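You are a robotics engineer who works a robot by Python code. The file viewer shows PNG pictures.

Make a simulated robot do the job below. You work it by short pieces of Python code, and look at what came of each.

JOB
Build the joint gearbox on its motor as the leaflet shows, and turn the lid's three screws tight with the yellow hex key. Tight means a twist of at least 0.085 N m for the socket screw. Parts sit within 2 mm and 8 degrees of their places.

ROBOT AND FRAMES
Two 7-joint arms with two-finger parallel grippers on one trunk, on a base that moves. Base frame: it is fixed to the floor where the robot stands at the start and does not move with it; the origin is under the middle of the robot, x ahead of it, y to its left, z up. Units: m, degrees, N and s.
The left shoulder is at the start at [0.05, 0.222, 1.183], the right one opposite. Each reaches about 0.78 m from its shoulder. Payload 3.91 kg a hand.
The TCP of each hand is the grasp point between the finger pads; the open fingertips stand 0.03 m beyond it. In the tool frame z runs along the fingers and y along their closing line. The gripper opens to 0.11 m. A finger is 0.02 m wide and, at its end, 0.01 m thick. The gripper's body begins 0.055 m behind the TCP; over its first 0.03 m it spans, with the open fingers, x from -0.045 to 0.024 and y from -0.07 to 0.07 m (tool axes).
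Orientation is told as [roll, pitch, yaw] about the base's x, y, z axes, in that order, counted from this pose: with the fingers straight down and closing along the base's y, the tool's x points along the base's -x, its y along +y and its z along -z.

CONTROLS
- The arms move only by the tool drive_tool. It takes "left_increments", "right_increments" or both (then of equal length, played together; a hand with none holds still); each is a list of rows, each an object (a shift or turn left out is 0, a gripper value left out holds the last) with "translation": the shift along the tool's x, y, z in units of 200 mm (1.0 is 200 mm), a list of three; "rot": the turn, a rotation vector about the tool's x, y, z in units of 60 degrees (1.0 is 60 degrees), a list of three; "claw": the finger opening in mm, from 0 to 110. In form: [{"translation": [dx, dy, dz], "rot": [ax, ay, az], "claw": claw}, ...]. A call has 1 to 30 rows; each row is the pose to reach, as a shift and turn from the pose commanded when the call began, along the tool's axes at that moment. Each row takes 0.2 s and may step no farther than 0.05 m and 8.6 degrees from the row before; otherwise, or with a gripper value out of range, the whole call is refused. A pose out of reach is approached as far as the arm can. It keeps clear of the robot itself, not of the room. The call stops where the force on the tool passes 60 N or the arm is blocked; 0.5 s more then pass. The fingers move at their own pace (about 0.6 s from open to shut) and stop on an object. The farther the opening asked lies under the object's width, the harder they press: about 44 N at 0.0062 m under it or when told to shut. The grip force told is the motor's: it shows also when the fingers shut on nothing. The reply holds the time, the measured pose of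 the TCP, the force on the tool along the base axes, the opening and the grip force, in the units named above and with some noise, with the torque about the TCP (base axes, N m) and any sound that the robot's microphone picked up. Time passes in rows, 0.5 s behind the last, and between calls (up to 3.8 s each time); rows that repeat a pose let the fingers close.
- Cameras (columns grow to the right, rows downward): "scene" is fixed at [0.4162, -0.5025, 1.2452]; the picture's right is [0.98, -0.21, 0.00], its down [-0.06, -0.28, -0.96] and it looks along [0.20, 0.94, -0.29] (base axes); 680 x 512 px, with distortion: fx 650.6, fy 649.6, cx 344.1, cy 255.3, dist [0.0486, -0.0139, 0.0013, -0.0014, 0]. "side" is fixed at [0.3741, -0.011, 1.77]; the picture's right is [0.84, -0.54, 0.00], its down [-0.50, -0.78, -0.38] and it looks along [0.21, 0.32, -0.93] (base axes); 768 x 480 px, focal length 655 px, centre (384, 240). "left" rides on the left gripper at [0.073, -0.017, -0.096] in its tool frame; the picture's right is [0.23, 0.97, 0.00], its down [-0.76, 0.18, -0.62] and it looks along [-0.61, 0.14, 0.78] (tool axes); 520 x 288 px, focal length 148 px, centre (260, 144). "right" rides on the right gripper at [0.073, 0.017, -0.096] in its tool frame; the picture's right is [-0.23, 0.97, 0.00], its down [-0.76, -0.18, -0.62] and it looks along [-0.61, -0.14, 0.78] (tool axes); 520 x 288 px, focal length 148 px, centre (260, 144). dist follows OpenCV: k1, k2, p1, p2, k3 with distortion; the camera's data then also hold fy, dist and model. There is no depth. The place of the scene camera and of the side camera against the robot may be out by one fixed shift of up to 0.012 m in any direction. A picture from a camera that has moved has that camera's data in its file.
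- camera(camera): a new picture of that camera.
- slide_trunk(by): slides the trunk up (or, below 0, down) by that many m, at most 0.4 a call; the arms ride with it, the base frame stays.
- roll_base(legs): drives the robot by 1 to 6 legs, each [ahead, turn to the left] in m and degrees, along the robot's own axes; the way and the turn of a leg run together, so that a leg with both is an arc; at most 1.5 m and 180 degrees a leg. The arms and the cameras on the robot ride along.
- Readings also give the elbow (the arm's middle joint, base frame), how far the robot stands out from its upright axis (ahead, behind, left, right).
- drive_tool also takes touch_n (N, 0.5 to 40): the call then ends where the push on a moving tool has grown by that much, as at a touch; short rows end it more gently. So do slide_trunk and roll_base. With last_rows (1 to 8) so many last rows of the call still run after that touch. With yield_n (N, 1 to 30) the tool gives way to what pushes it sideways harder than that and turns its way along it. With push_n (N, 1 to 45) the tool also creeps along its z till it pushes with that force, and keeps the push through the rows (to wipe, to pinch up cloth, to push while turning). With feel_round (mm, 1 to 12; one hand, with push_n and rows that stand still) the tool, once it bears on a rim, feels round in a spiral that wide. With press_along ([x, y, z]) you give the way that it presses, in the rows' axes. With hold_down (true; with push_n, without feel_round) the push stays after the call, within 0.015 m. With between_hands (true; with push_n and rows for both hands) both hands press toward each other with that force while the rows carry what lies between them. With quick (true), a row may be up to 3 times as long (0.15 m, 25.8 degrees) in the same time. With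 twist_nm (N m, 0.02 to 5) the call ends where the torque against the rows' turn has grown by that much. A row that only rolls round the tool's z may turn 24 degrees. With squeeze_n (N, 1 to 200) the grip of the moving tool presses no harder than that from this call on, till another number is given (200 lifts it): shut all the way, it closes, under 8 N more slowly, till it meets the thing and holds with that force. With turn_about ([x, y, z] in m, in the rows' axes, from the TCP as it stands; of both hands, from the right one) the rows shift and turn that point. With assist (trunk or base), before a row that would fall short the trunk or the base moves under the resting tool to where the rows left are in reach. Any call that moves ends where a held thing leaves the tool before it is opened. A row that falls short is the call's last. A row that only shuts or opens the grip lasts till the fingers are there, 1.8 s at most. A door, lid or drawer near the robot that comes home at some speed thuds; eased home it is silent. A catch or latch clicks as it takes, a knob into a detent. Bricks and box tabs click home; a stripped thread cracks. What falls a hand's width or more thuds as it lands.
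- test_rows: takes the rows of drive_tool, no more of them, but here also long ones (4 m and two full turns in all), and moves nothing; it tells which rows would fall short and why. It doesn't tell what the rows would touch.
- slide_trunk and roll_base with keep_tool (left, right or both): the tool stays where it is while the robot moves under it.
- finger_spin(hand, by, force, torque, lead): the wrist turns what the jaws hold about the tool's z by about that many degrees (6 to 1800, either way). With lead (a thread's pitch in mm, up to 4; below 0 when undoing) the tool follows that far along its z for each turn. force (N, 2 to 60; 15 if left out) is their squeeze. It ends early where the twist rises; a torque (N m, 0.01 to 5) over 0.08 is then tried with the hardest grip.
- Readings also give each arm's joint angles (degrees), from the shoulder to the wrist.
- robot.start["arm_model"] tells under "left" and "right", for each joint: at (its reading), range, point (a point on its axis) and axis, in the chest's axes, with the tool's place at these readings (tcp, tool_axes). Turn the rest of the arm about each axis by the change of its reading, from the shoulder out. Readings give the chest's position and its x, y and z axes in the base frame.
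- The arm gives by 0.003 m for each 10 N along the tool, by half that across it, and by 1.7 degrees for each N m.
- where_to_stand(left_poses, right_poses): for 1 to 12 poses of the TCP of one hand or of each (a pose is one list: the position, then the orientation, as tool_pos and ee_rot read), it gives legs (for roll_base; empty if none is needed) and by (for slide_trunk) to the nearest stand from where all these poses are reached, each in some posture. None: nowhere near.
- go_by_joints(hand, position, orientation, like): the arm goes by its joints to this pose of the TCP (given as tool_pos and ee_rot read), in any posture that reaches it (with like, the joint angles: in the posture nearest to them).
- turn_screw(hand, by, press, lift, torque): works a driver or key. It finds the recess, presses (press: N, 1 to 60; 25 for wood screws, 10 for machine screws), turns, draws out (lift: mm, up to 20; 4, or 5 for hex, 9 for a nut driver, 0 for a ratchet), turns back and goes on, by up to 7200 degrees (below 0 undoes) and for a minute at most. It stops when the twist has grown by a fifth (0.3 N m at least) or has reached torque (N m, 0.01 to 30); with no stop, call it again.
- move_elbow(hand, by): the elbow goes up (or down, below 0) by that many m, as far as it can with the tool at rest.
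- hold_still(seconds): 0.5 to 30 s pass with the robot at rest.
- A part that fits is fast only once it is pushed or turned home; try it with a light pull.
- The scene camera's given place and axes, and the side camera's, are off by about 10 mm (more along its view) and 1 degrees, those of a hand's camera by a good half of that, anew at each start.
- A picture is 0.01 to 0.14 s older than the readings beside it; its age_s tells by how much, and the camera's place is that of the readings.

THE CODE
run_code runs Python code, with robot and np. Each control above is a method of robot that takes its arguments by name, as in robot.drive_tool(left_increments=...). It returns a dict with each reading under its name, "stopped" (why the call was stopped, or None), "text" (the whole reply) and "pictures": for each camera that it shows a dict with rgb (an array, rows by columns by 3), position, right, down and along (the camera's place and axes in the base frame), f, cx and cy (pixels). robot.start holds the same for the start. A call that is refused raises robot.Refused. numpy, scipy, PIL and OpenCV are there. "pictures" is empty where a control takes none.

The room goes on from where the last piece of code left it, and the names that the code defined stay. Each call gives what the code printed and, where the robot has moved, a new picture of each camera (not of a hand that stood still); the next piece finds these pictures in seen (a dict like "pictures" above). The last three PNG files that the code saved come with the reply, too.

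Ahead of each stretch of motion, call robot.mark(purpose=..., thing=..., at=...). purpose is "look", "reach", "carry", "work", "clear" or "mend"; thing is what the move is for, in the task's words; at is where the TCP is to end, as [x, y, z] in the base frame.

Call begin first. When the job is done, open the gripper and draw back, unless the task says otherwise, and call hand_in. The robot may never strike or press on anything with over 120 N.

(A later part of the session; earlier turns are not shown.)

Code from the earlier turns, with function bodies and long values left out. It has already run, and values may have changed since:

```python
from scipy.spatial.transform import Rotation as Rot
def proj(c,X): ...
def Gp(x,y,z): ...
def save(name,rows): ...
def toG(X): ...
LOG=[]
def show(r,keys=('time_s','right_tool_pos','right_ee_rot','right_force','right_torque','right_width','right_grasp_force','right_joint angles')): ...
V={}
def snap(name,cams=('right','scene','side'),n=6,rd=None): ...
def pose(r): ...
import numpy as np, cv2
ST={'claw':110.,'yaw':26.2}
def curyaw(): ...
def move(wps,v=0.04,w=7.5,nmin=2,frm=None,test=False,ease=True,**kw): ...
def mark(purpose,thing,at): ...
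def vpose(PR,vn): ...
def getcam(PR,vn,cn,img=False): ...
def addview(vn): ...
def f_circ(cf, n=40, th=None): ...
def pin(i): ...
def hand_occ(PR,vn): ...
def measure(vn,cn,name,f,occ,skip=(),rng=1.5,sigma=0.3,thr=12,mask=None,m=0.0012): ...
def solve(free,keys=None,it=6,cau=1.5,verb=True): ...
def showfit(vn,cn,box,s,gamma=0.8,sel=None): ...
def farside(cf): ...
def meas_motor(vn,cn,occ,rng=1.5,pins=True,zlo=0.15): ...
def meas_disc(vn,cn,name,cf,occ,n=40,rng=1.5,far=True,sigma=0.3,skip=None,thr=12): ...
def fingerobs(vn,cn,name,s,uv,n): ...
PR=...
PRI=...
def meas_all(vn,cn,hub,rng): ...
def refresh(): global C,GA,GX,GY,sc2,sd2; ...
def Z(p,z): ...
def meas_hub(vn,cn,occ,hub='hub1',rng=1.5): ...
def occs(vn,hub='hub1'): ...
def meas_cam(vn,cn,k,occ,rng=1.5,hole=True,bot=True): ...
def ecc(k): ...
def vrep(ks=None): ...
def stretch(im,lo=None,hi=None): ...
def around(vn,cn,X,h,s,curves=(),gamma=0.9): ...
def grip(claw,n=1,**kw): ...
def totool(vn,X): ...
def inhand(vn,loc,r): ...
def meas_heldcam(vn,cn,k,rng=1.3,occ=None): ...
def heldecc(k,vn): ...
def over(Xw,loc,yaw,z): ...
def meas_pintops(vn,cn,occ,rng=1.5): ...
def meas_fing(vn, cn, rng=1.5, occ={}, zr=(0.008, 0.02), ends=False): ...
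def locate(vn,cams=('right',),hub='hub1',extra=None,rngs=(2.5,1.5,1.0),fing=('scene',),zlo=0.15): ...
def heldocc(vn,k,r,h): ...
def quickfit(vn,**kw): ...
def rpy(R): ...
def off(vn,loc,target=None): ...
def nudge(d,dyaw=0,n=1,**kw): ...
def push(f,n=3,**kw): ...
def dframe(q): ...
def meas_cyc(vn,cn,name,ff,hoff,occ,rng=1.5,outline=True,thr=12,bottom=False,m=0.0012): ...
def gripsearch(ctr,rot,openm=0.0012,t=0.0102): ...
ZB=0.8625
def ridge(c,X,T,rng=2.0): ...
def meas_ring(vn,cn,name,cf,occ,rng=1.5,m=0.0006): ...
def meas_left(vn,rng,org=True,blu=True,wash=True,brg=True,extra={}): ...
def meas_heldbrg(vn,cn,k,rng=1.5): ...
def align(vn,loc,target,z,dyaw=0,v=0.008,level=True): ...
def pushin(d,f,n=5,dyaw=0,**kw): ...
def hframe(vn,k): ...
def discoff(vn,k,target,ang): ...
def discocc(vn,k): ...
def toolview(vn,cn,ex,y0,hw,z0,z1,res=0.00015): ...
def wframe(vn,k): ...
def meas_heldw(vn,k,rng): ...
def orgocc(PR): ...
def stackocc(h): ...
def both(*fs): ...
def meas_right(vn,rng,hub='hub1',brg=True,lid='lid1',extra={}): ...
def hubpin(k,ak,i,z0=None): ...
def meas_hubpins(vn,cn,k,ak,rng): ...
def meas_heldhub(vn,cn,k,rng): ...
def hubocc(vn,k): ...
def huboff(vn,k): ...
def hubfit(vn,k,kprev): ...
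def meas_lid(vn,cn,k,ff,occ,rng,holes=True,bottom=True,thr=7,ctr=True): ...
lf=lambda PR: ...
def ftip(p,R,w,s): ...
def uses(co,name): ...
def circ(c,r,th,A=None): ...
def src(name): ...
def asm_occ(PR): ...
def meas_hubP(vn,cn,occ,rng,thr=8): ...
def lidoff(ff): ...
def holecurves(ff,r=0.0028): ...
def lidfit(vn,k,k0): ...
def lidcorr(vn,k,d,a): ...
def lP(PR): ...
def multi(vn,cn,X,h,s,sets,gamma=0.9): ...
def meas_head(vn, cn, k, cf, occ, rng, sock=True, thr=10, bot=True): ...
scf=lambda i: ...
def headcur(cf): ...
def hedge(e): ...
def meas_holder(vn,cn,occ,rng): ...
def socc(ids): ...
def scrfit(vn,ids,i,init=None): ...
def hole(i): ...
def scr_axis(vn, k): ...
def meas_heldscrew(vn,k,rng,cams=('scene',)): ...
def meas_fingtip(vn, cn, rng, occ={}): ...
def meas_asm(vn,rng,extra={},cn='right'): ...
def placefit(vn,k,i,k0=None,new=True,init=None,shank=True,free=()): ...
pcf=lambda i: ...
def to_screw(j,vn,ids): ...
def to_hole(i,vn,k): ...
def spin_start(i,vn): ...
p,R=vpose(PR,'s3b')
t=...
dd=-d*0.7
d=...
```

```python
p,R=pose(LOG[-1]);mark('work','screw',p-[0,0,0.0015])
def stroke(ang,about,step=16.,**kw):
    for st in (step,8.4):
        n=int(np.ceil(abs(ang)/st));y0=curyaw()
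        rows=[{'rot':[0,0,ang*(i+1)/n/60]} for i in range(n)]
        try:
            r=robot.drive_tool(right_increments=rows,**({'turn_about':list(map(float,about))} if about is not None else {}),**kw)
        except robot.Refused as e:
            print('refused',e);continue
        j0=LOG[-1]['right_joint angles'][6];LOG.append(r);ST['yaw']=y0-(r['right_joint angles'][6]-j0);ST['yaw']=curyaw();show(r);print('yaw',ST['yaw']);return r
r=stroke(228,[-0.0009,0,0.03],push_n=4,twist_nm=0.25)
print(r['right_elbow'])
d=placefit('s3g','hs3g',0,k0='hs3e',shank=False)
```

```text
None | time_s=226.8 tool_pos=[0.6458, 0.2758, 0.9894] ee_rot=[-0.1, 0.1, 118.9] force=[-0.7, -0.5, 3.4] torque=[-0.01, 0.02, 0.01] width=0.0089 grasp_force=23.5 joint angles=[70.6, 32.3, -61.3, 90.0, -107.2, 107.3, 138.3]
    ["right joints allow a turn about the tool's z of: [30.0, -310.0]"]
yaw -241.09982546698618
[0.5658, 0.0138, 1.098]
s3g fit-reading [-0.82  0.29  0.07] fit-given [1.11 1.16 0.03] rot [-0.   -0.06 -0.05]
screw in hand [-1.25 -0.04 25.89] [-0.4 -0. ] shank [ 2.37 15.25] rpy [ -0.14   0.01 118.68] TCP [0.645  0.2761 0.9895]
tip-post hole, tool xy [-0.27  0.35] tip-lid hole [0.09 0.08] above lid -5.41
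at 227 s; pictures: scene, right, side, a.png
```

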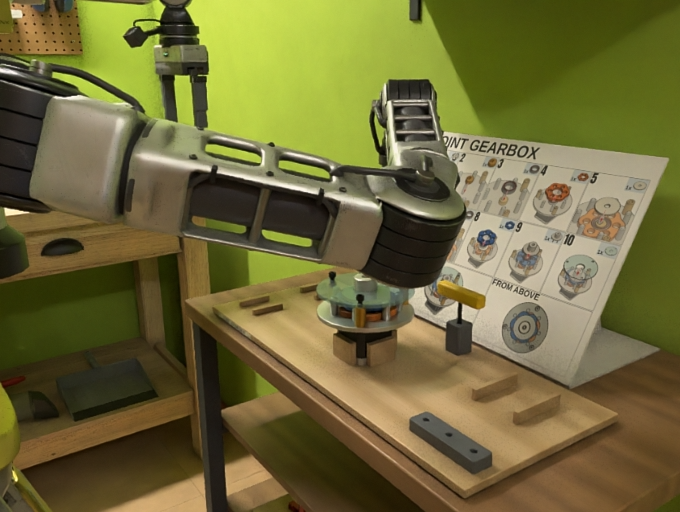

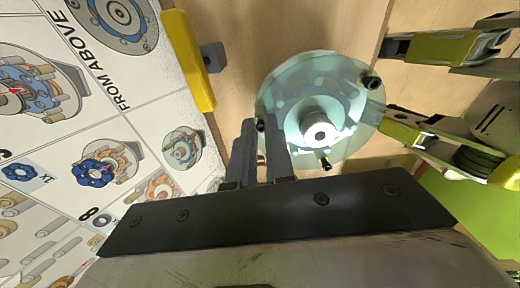

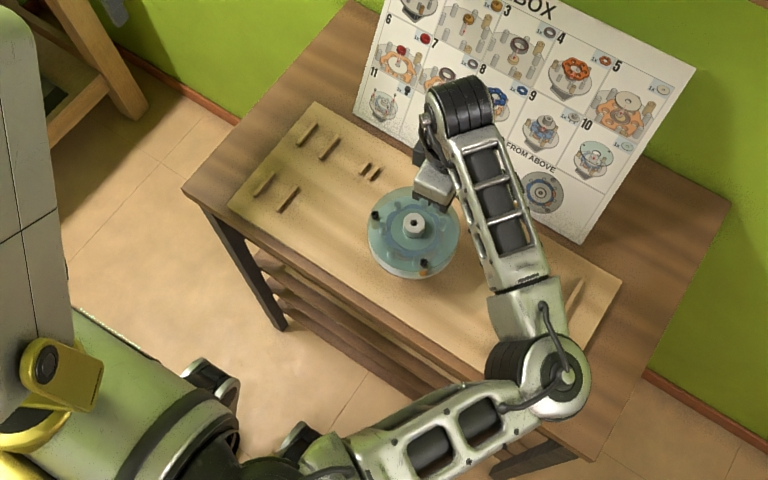

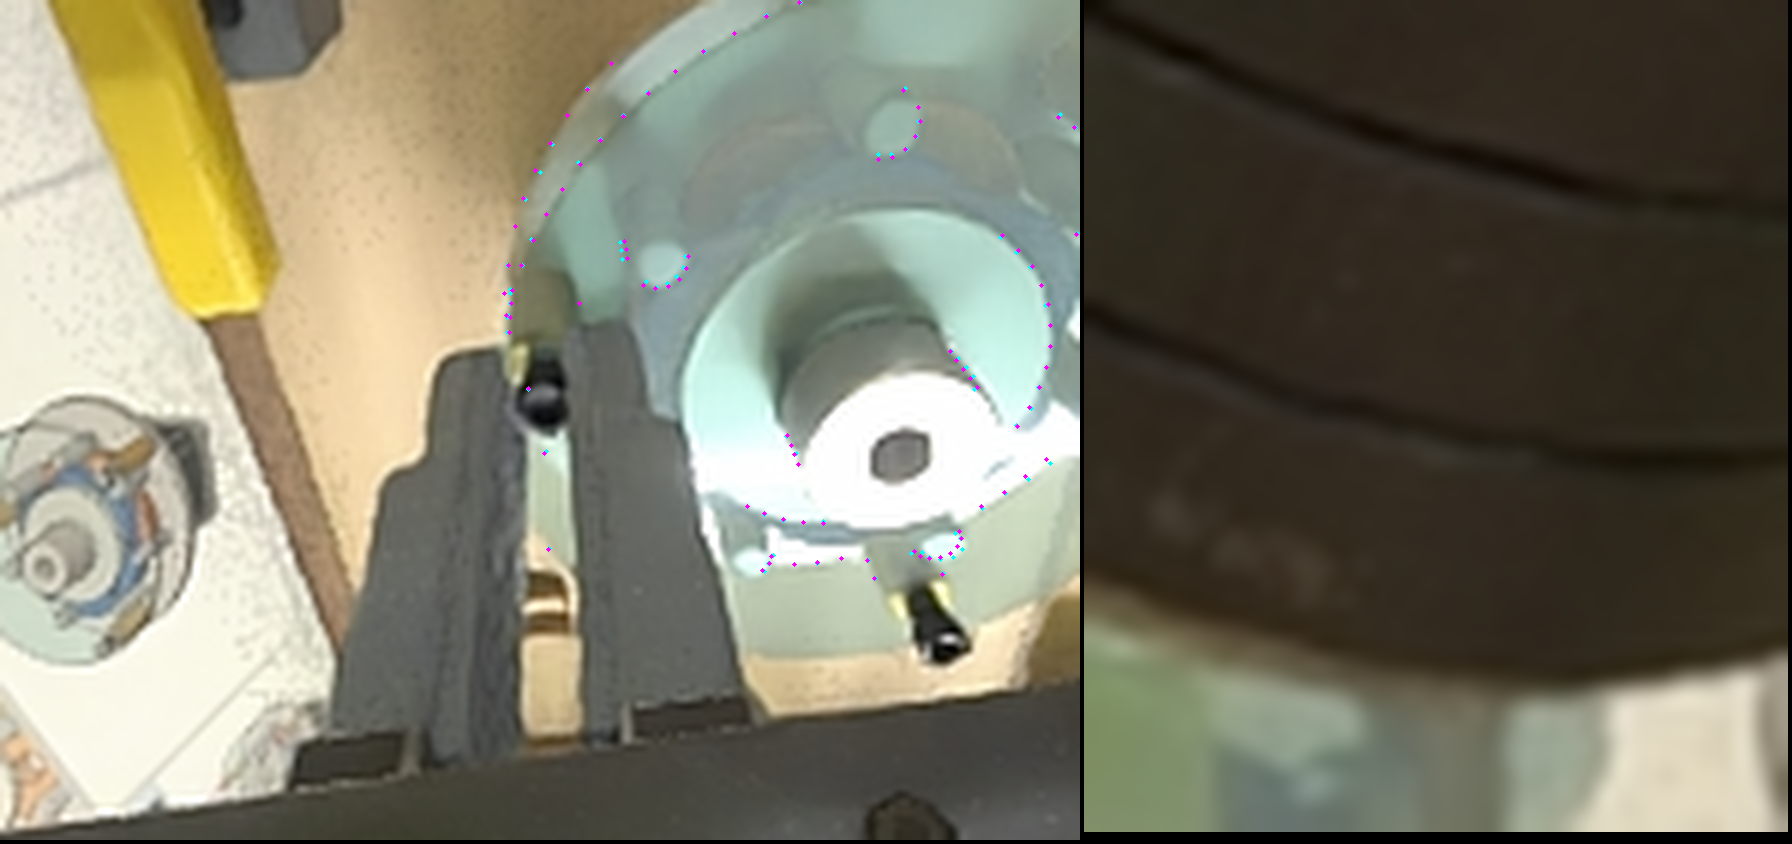

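```python
sx=[-0.0009/0.2,0,-0.0005/0.2]
back=264
rows=[{'claw':18.0},{'translation':sx,'rot':[0,0,-8/60]}]+[{'translation':sx,'rot':[0,0,-a/60]} for a in np.linspace(8,back,13)[1:]]
rows+=[dict(rows[-1]),dict(rows[-1],claw=0.0)]
y0=curyaw();j0=LOG[-1]['right_joint angles'][6]
r=robot.drive_tool(right_increments=rows,squeeze_n=20);LOG.append(r);ST['yaw']=y0+back;ST['claw']=0;show(r);print(curyaw(),r['right_elbow'])
d=placefit('s3h','hs3h',0,shank=False)
tt=totool('s3h',hole(0));print(np.round(tt*1e3,2))
```

```text
None | time_s=231.1 tool_pos=[0.6471, 0.2777, 0.9887] ee_rot=[-0.1, -0.2, 23.1] force=[-0.1, 0.3, 0.2] torque=[-0.01, -0.02, 0.01] width=0.0089 grasp_force=23.6 joint angles=[82.5, 35.9, -78.9, 90.1, -96.2, 96.6, -123.7]
    ["right joints allow a turn about the tool's z of: [300.0, -40.0]"]
23.099650934504048 [0.5742, 0.0021, 1.1466]
s3h fit-reading [-2.18 -0.12  0.18] fit-given [-0.72 -0.38 -0.45] rot [ 0.03 -0.05 -0.02]
screw in hand [ 0.   0.  25.3] [0. 0.] shank [ 2.37 15.25] rpy [-0.03 -0.24 23.11] TCP [0.6449 0.2776 0.9889]
tip-post hole, tool xy [-0.3   0.26] tip-lid hole [-0.6  -0.08] above lid -5.4
[ 0.3  -0.26 35.15]
at 231 s; pictures: scene, right, side, a.png
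```

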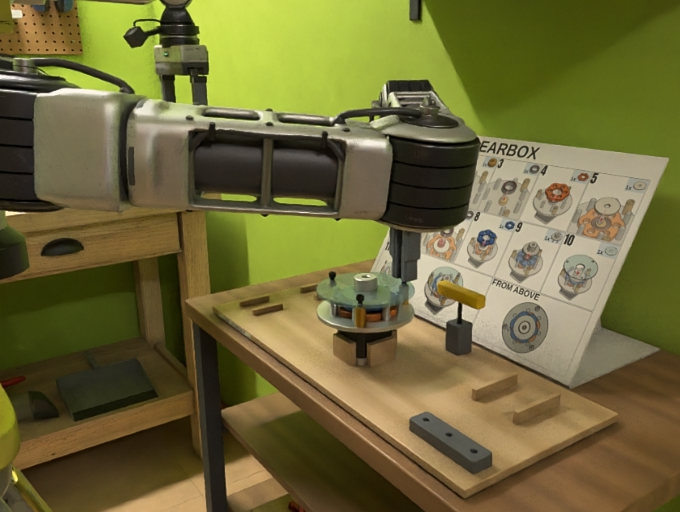

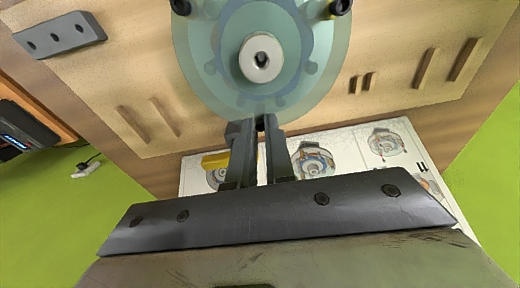

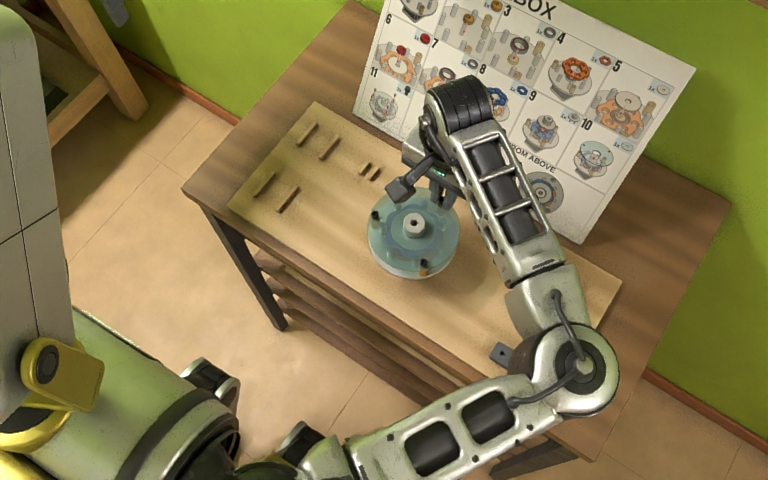

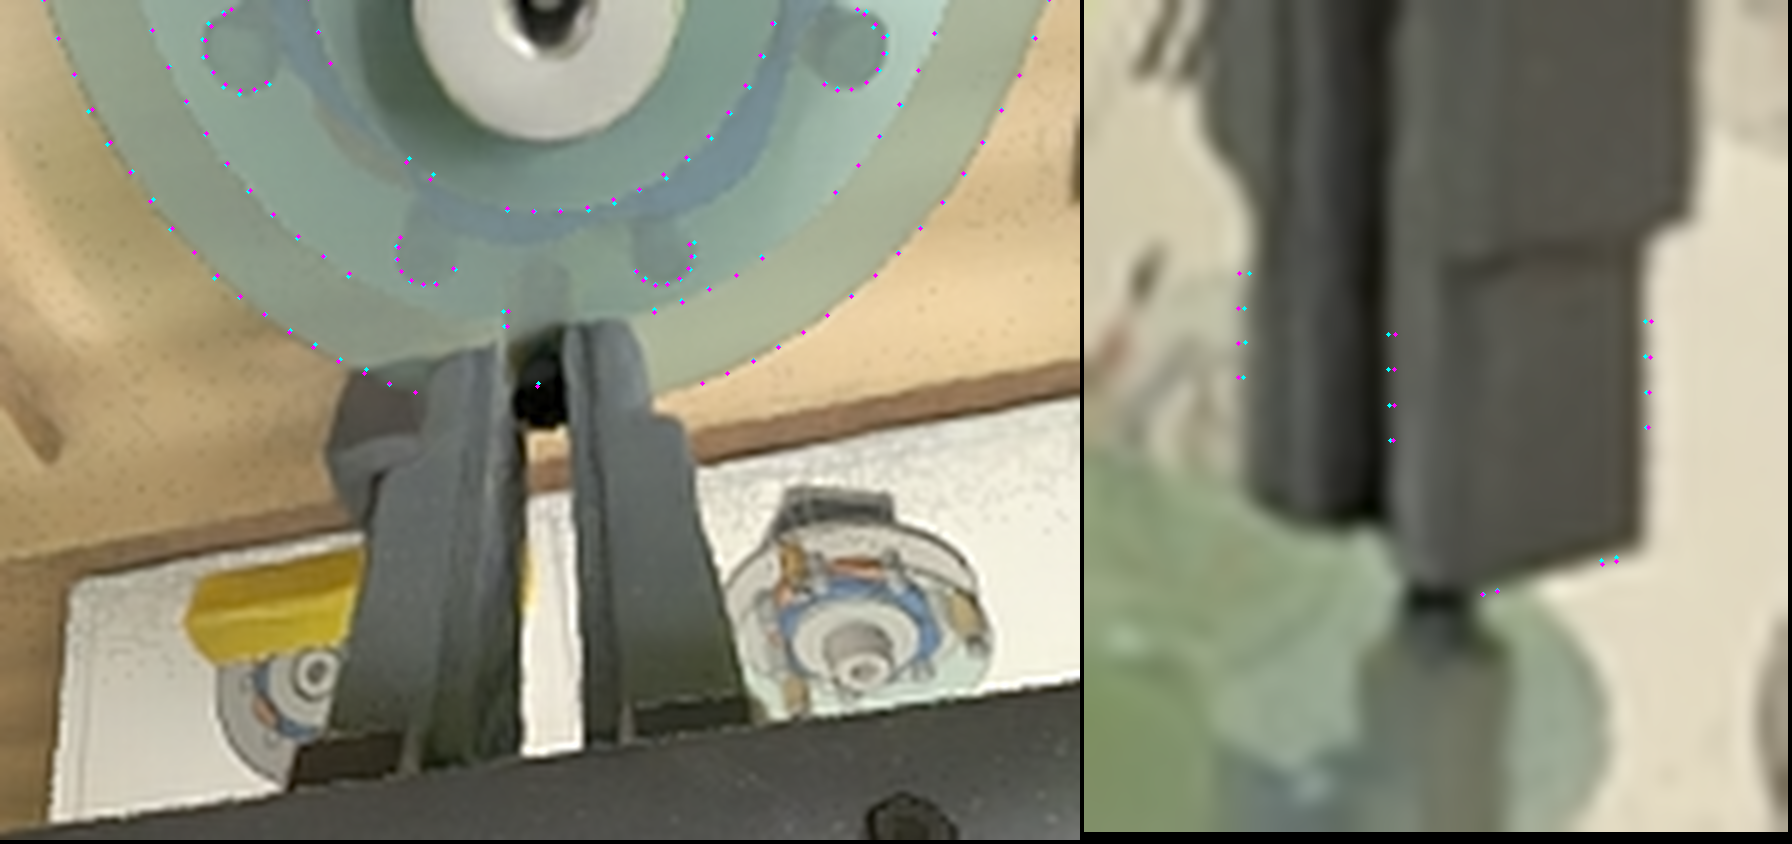

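```python
r=stroke(270,[0.0002,0,0.03],step=18.,push_n=4,twist_nm=0.25)
d=placefit('s3i','hs3i',0,shank=False)
K0=Gp(0.066,0.104,0.925)
KV=[('s3i','right'),('s3g','right'),('h1','right'),('pre1','right'),('r1','right'),('s1a','right'),('s3h','scene'),('s2a','side')]
save('b.png',[[around(v_,cn,K0,70 if cn=='right' else 47,3 if cn=='right' else 4.5,gamma=0.8) for v_,cn in KV[:4]],[around(v_,cn,K0,70 if cn=='right' else 42,3 if cn=='right' else 5,gamma=0.8) for v_,cn in KV[4:]]])
```

```text
None | time_s=234.6 tool_pos=[0.645, 0.2776, 0.9878] ee_rot=[-0.2, -0.1, 113.0] force=[0.0, -1.0, 3.6] torque=[-0.04, 0.05, 0.03] width=0.0089 grasp_force=23.7 joint angles=[73.6, 33.5, -66.0, 90.0, -104.2, 104.2, 145.1]
    ["right joints allow a turn about the tool's z of: [30.0, -310.0]"]
yaw -247.00034906709092
s3i fit-reading [-0.68 -0.31  0.54] fit-given [1.32 0.6  0.97] rot [-0.01 -0.02 -0.02]
screw in hand [ 0.   0.  25.3] [0. 0.] shank [ 2.37 15.25] rpy [ -0.26  -0.07 112.89] TCP [0.6443 0.2773 0.9883]
tip-post hole, tool xy [-0.29  0.36] tip-lid hole [0.05 0.05] above lid -5.94
at 235 s; pictures: scene, right, side, a.png, b.png
```

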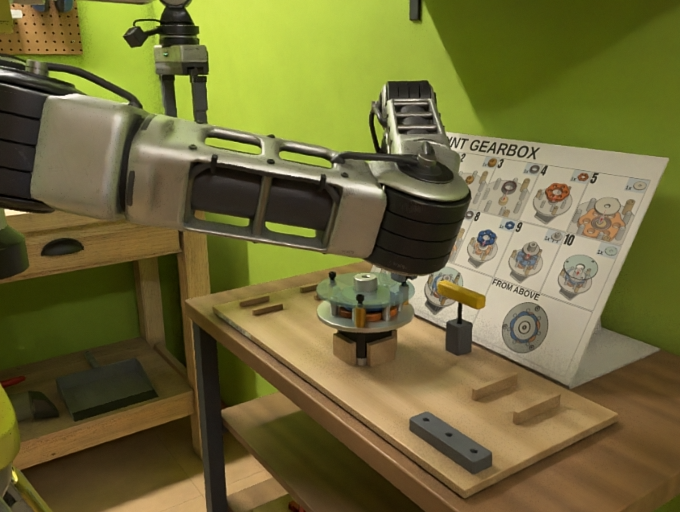

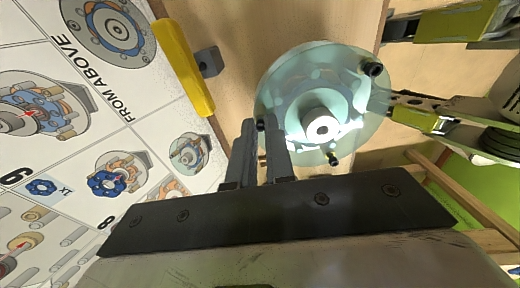

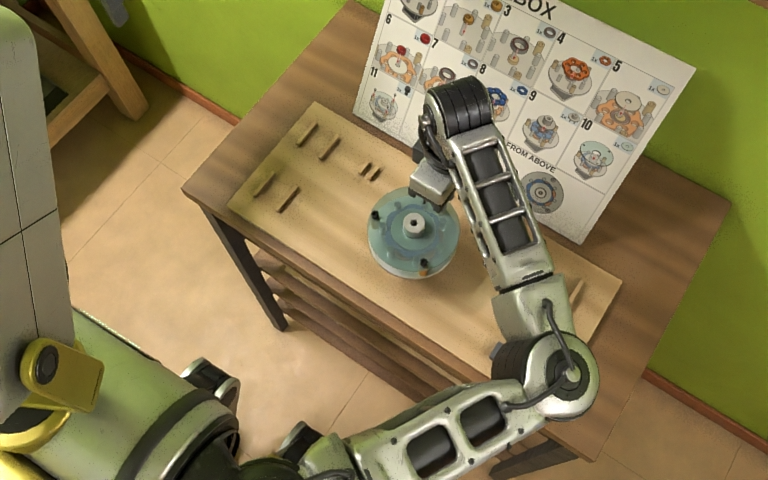

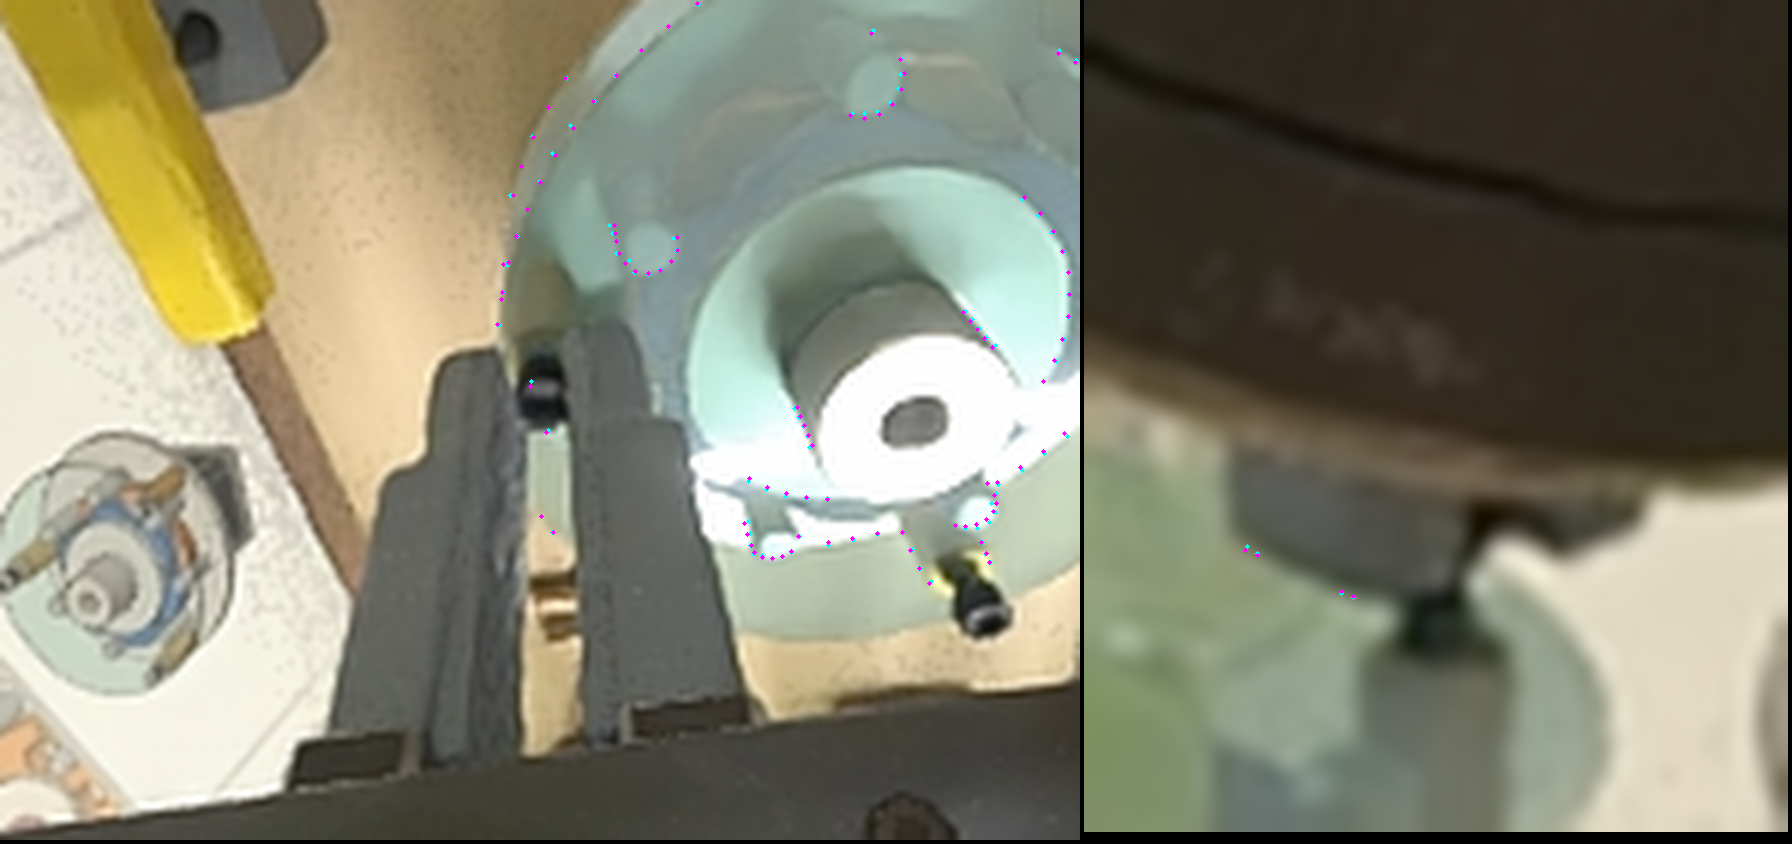

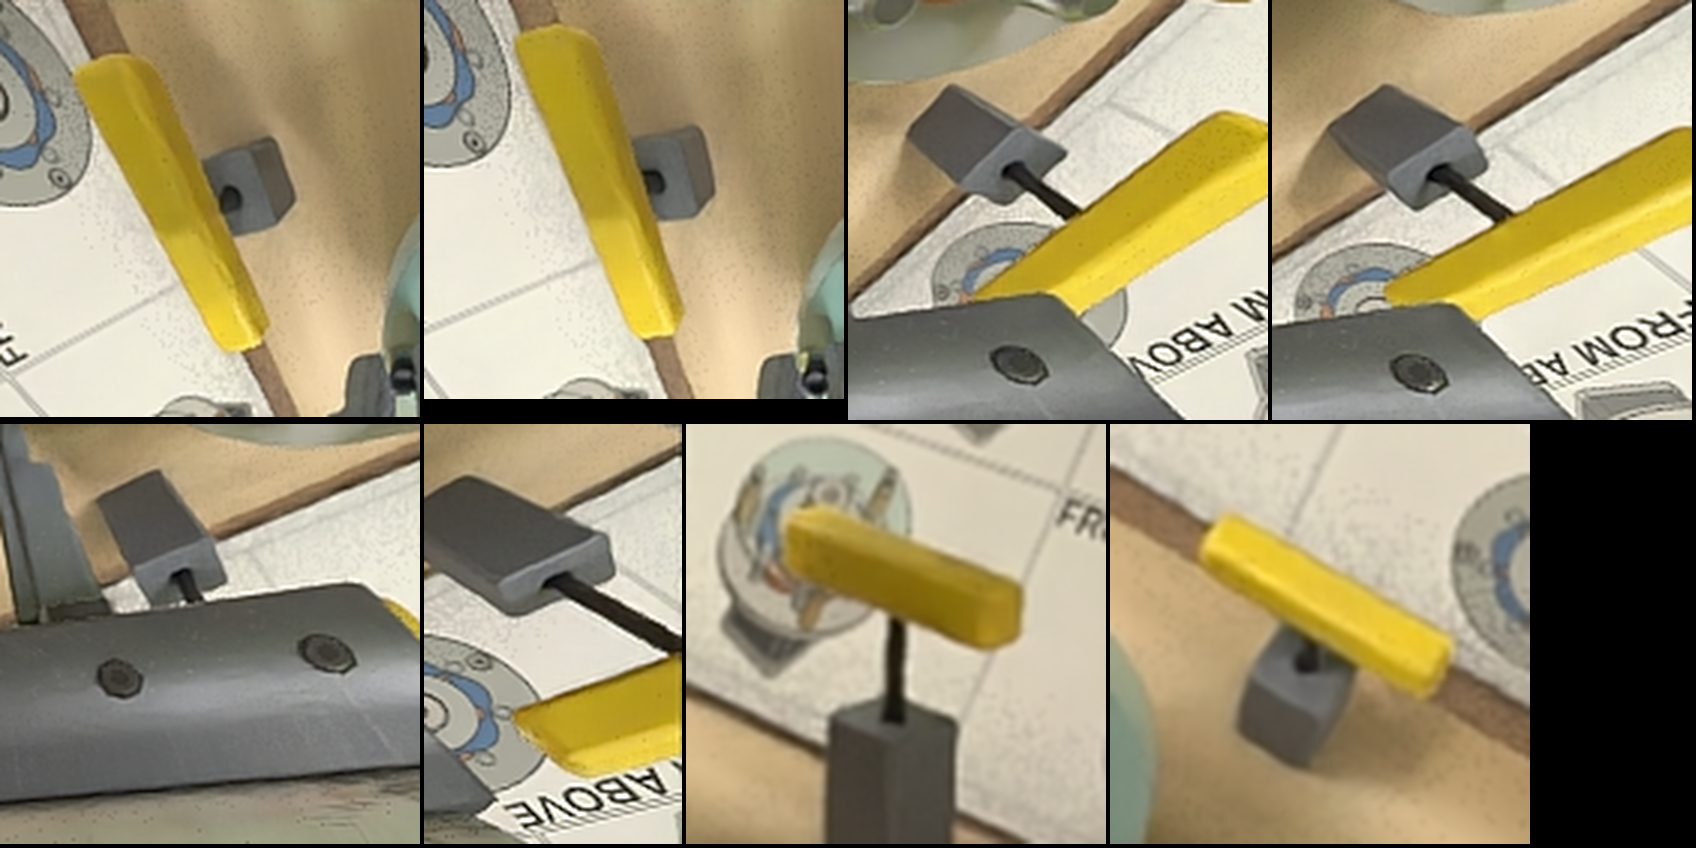

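```python
from scipy.spatial import ConvexHull
_u=np.array([[np.cos(a)*np.cos(b),np.sin(a)*np.cos(b),np.sin(b)] for a in np.linspace(0,np.pi/2,5) for b in np.linspace(0,np.pi/2,5)])
_s=np.array([[i,j,k] for i in(-1,1) for j in(-1,1) for k in(-1,1)])
def rbox(c,A,h,rho):
    return np.concatenate([s*((np.array(h)-rho)+rho*_u) for s in _s])@A.T+c
def f_hull(cloud,vn,cn,step=4.):
    c=getcam(PR,vn,cn);X=cloud(PR);uv=proj(c,X);hv=ConvexHull(uv).vertices;I=[];J=[];W_=[]
    for a,b in zip(hv,np.roll(hv,-1)):
        L=np.linalg.norm(uv[a]-uv[b])
        if L>2.5:
            n=max(1,int(L/step))
            for s in (np.arange(n)+.5)/n: I.append(a);J.append(b);W_.append(s)
    I=np.array(I);J=np.array(J);W_=np.array(W_)[:,None]
    def f(PR):
        X=cloud(PR);T=X[J]-X[I];return X[I]+T*W_,T/np.linalg.norm(T,axis=1)[:,None]
    return f
def hullcur(cloud,vn,cn):
    X=cloud(PR);hv=ConvexHull(proj(getcam(PR,vn,cn),X)).vertices;return X[np.r_[hv,hv[0]]]
GAr=PR['motor'][2]
PR['key']=np.r_[Gp(0.066,0.104,0.943),GAr,0,0];PR['kd']=np.array([0.0375,0.007,0.008,0.003]);PR['kr']=np.array([0.0025])
PR['stand']=np.r_[Gp(0.066,0.104,0.904),GAr];PR['std']=np.array([0.0115,0.0115])
def kframe(PR,k='key'):
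    q=PR[k];return q[:3],Rot.from_euler('z',q[3]).as_matrix()@Rot.from_rotvec([q[4],q[5],0]).as_matrix()
kcloud=lambda ff:(lambda PR:rbox(*ff(PR),PR['kd'][:3],PR['kd'][3]))
def stcloud(PR):
    q=PR['stand'];hz=(q[2]-ZB)/2;return rbox(np.r_[q[:2],ZB+hz-0.001],Rot.from_euler('z',q[3]).as_matrix(),[PR['std'][0],PR['std'][1],hz+0.001],0.0012)
def kshaft(ff,s0,s1): return lambda PR:np.array([ff(PR)[0]-ff(PR)[1][:,2]*s for s in (s0,s1)])
def keyshow(views,ff=kframe,X=None,extra=[]):
    X=K0 if X is None else X
    return [around(v_,cn,X,70 if cn=='right' else 44,3 if cn=='right' else 4.8,[hullcur(kcloud(ff),v_,cn),hullcur(stcloud,v_,cn),kshaft(ff,0,0.04)(PR)]+extra,gamma=0.8) for v_,cn in views]
ims=keyshow(KV);save('a.png',[ims[:4],ims[4:]])
```

```text
at 235 s; pictures: a.png
```

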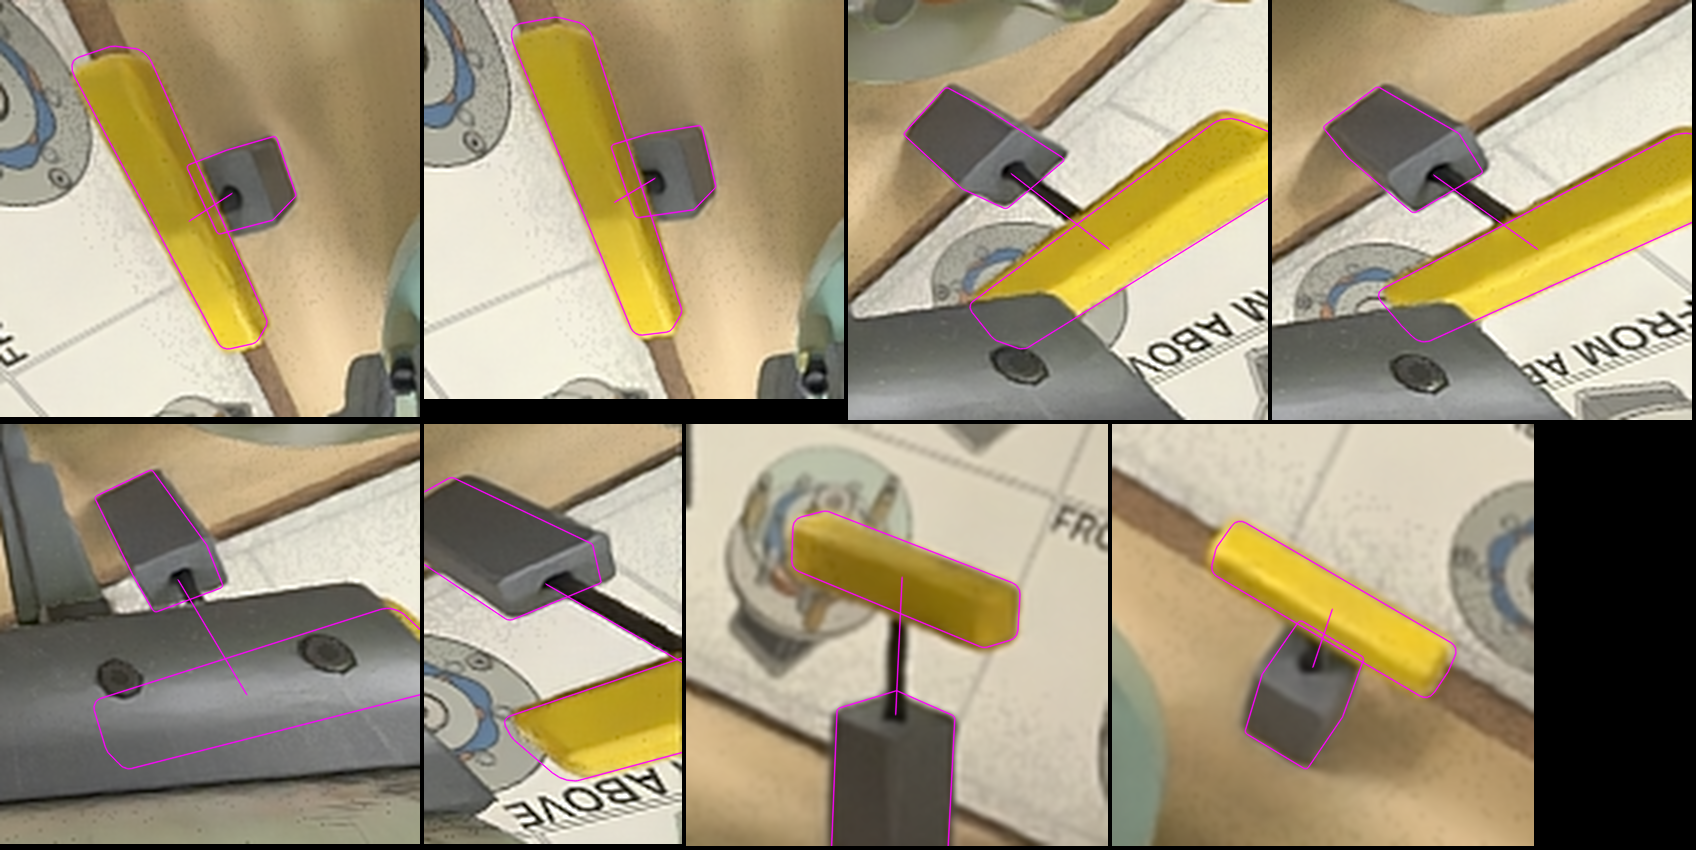

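```python
def notbehind(cloud,vn,cn,m=1.5):
    hull=hullcur(cloud,vn,cn);pl=proj(getcam(PR,vn,cn),hull).astype(np.float32)
    return lambda X,c:np.array([cv2.pointPolygonTest(pl,(float(u[0]),float(u[1])),True)<-m for u in proj(c,X)])
def meas_kshaft(vn,cn,ff,s0,s1,occ,rng,mask=None,n=6,name='ksh'):
    cp=getcam(PR,vn,cn)['position'];c,A=ff(PR);d=c-cp;nn=np.cross(A[:,2],d);nn/=np.linalg.norm(nn)
    def f(PR):
        c,A=ff(PR);return np.array([c-A[:,2]*s+sg*nn*PR['kr'][0] for sg in (1,-1) for s in np.linspace(s0,s1,n)]),np.tile(A[:,2],(2*n,1))
    measure(vn,cn,name,f,occ,(),rng,0.3,14,mask=mask)
def meas_key(vn,cn,rng,ff=kframe,stand=True,handle=True,shaft=(0.012,0.034),occ=None):
    occ=(hand_occ(PR,vn) if cn=='right' or occ=='hand' else {}) if not isinstance(occ,dict) else occ
    nb=notbehind(kcloud(ff),vn,cn)
    if handle: measure(vn,cn,'kh',f_hull(kcloud(ff),vn,cn),occ,(),rng,0.35,14)
    if shaft: meas_kshaft(vn,cn,ff,*shaft,occ,min(rng,2),mask=nb)
    if stand: measure(vn,cn,'kst',f_hull(stcloud,vn,cn),occ,(),rng,0.35,14,mask=lambda X,c:nb(X,c)&(X[:,2]>ZB+0.002))
KV2=[('s3i','right'),('s3g','right'),('h1','right'),('pre1','right'),('s3h','scene'),('s2a','side'),('s1a','side'),('l6','scene')]
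for rng in (3.5,2.5,1.5,1.0):
    for v_,cn in KV2: meas_key(v_,cn,rng)
    solve(['key','kd','kr','stand','std'],verb=(rng==1.0))
print(toG(PR['key'][:3]),toG(PR['stand'][:3]),np.degrees(PR['key'][3:]),np.degrees(PR['stand'][3]))
ims=keyshow(KV2);save('a.png',[ims[:4],ims[4:]])
```

```text
Traceback (most recent call last):
  File "code116", line 17, in <module>
    for v_,cn in KV2: meas_key(v_,cn,rng)
                      ~~~~~~~~^^^^^^^^^^^
  File "code116", line 12, in meas_key
    if handle: measure(vn,cn,'kh',f_hull(kcloud(ff),vn,cn),occ,(),rng,0.35,14)
               ~~~~~~~^^^^^^^^^^^^^^^^^^^^^^^^^^^^^^^^^^^^^^^^^^^^^^^^^^^^^^^^
KeyError: 'side'
at 235 s; pictures: none, as the robot has not moved
```

```python
KV2=[('s3i','right'),('s3g','right'),('h1','right'),('pre1','right'),('s3h','scene'),('s2a','side'),('l6','scene')]
for rng in (3.5,2.5,1.5,1.0):
    for v_,cn in KV2: meas_key(v_,cn,rng)
    solve(['key','kd','kr','stand','std'],verb=(rng==1.0))
print(toG(PR['key'][:3]),toG(PR['stand'][:3]),np.degrees(PR['key'][3:]),np.degrees(PR['stand'][3]))
ims=keyshow(KV2);save('a.png',[ims[:4],ims[4:]])
```

```text
n 396 mad 0.54
   key [ 0.7125  0.249   0.9417 -1.1667  0.0048  0.0002] +- [0.05 0.05 0.08 2.26 5.38 2.33]
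   kd [0.0375 0.0075 0.0081 0.0015] +- [0.1  0.15 0.18 0.57]
   kr [0.0026] +- [0.06]
   stand [ 0.7129  0.2492  0.903  -1.1666] +- [0.12 0.11 0.15 7.8 ]
   std [0.0129 0.0118] +- [0.07 0.14]
[0.0647 0.1046 0.9417] [0.0646 0.105  0.903 ] [-66.8478   0.2731   0.0115] -66.84343748496258
at 235 s; pictures: a.png
```

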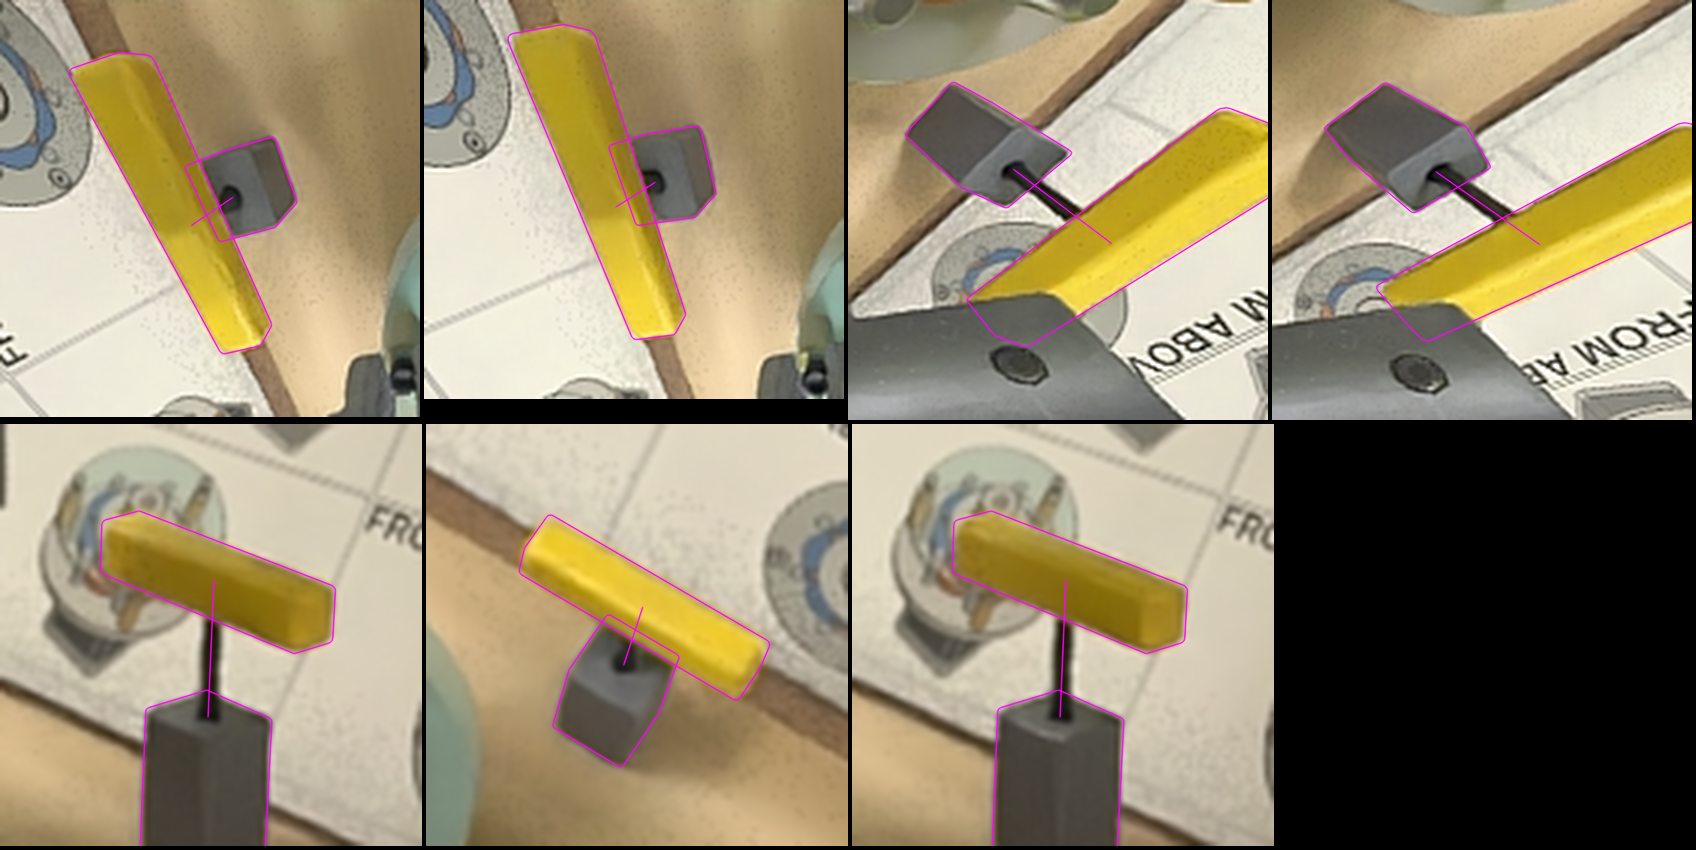

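```python
p,R=pose(LOG[-1]);mark('clear','screw',p+[0,0,0.014])
grip(19)
p,R=pose(LOG[-1])
YK=np.degrees(PR['key'][3])-180
tgt=Z(PR['key'],0.9495);mark('reach','hex key',Z(tgt,0.947))
D=tgt-p
r=move([(Z(p,1.0),YK,19),(Z(p+D*0.2,1.008),YK,22),(Z(p+D*0.85,1.002),YK,32),(Z(p+D,0.98),YK,32),(tgt,YK,32)],v=0.022,frm=(p-[0,0,0.0005],R))
def keyfit(vn,init=None,scene=False):
    snap(vn);addview(vn)
    if init: PR['v_'+vn]=PR['v_'+init].copy()
    for rng in (3,2,1.2,1.0):
        meas_asm(vn,rng);meas_key(vn,'right',rng,shaft=None)
        if scene: meas_fing(vn,'scene',rng,{})
        solve(['v_'+vn],verb=False)
    vrep([vn]);p,R=vpose(PR,vn);t=totool(vn,PR['key'][:3]);print('key in tool',np.round(t*1e3,2),rpy(R))
    w=V[vn]['r']['right_width']
    save('a.png',[[showfit(vn,'right',(150,0,450,200),4),around(vn,'scene',PR['key'][:3]-[0,0,.015],45,8,[ftip(p,R,w,-1),ftip(p,R,w,1)])]]);return t
t=keyfit('k1');print(r['right_elbow'])
```

```text
None | time_s=235.2 tool_pos=[0.645, 0.278, 0.9854] ee_rot=[0.1, 0.4, 112.8] force=[0.3, -0.4, 0.0] torque=[0.03, 0.01, 0.01] width=0.0187 grasp_force=0.0 joint angles=[73.6, 33.2, -66.3, 89.7, -104.3, 104.4, 145.2]
    ["right joints allow a turn about the tool's z of: [30.0, -310.0]"]
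None | time_s=237.4 tool_pos=[0.7135, 0.2496, 0.9517] ee_rot=[0.1, -0.2, 113.4] force=[-0.1, 0.2, 1.1] torque=[-0.02, -0.01, -0.03] width=0.0317 grasp_force=0.0 joint angles=[75.1, 34.9, -72.2, 74.7, -104.0, 95.4, 130.0]
    ["right joints allow a turn about the tool's z of: [40.0, -300.0]"]
k1 fit-reading [-0.28  0.23 -0.45] fit-given [ 0.41  1.92 -0.06] rot [ 0.05 -0.04 -0.05]
key in tool [0.49 0.94 9.58] [ -0.02  -0.2  113.33]
[0.5646, -0.0006, 1.1168]
at 237 s; pictures: scene, right, side, a.png
```

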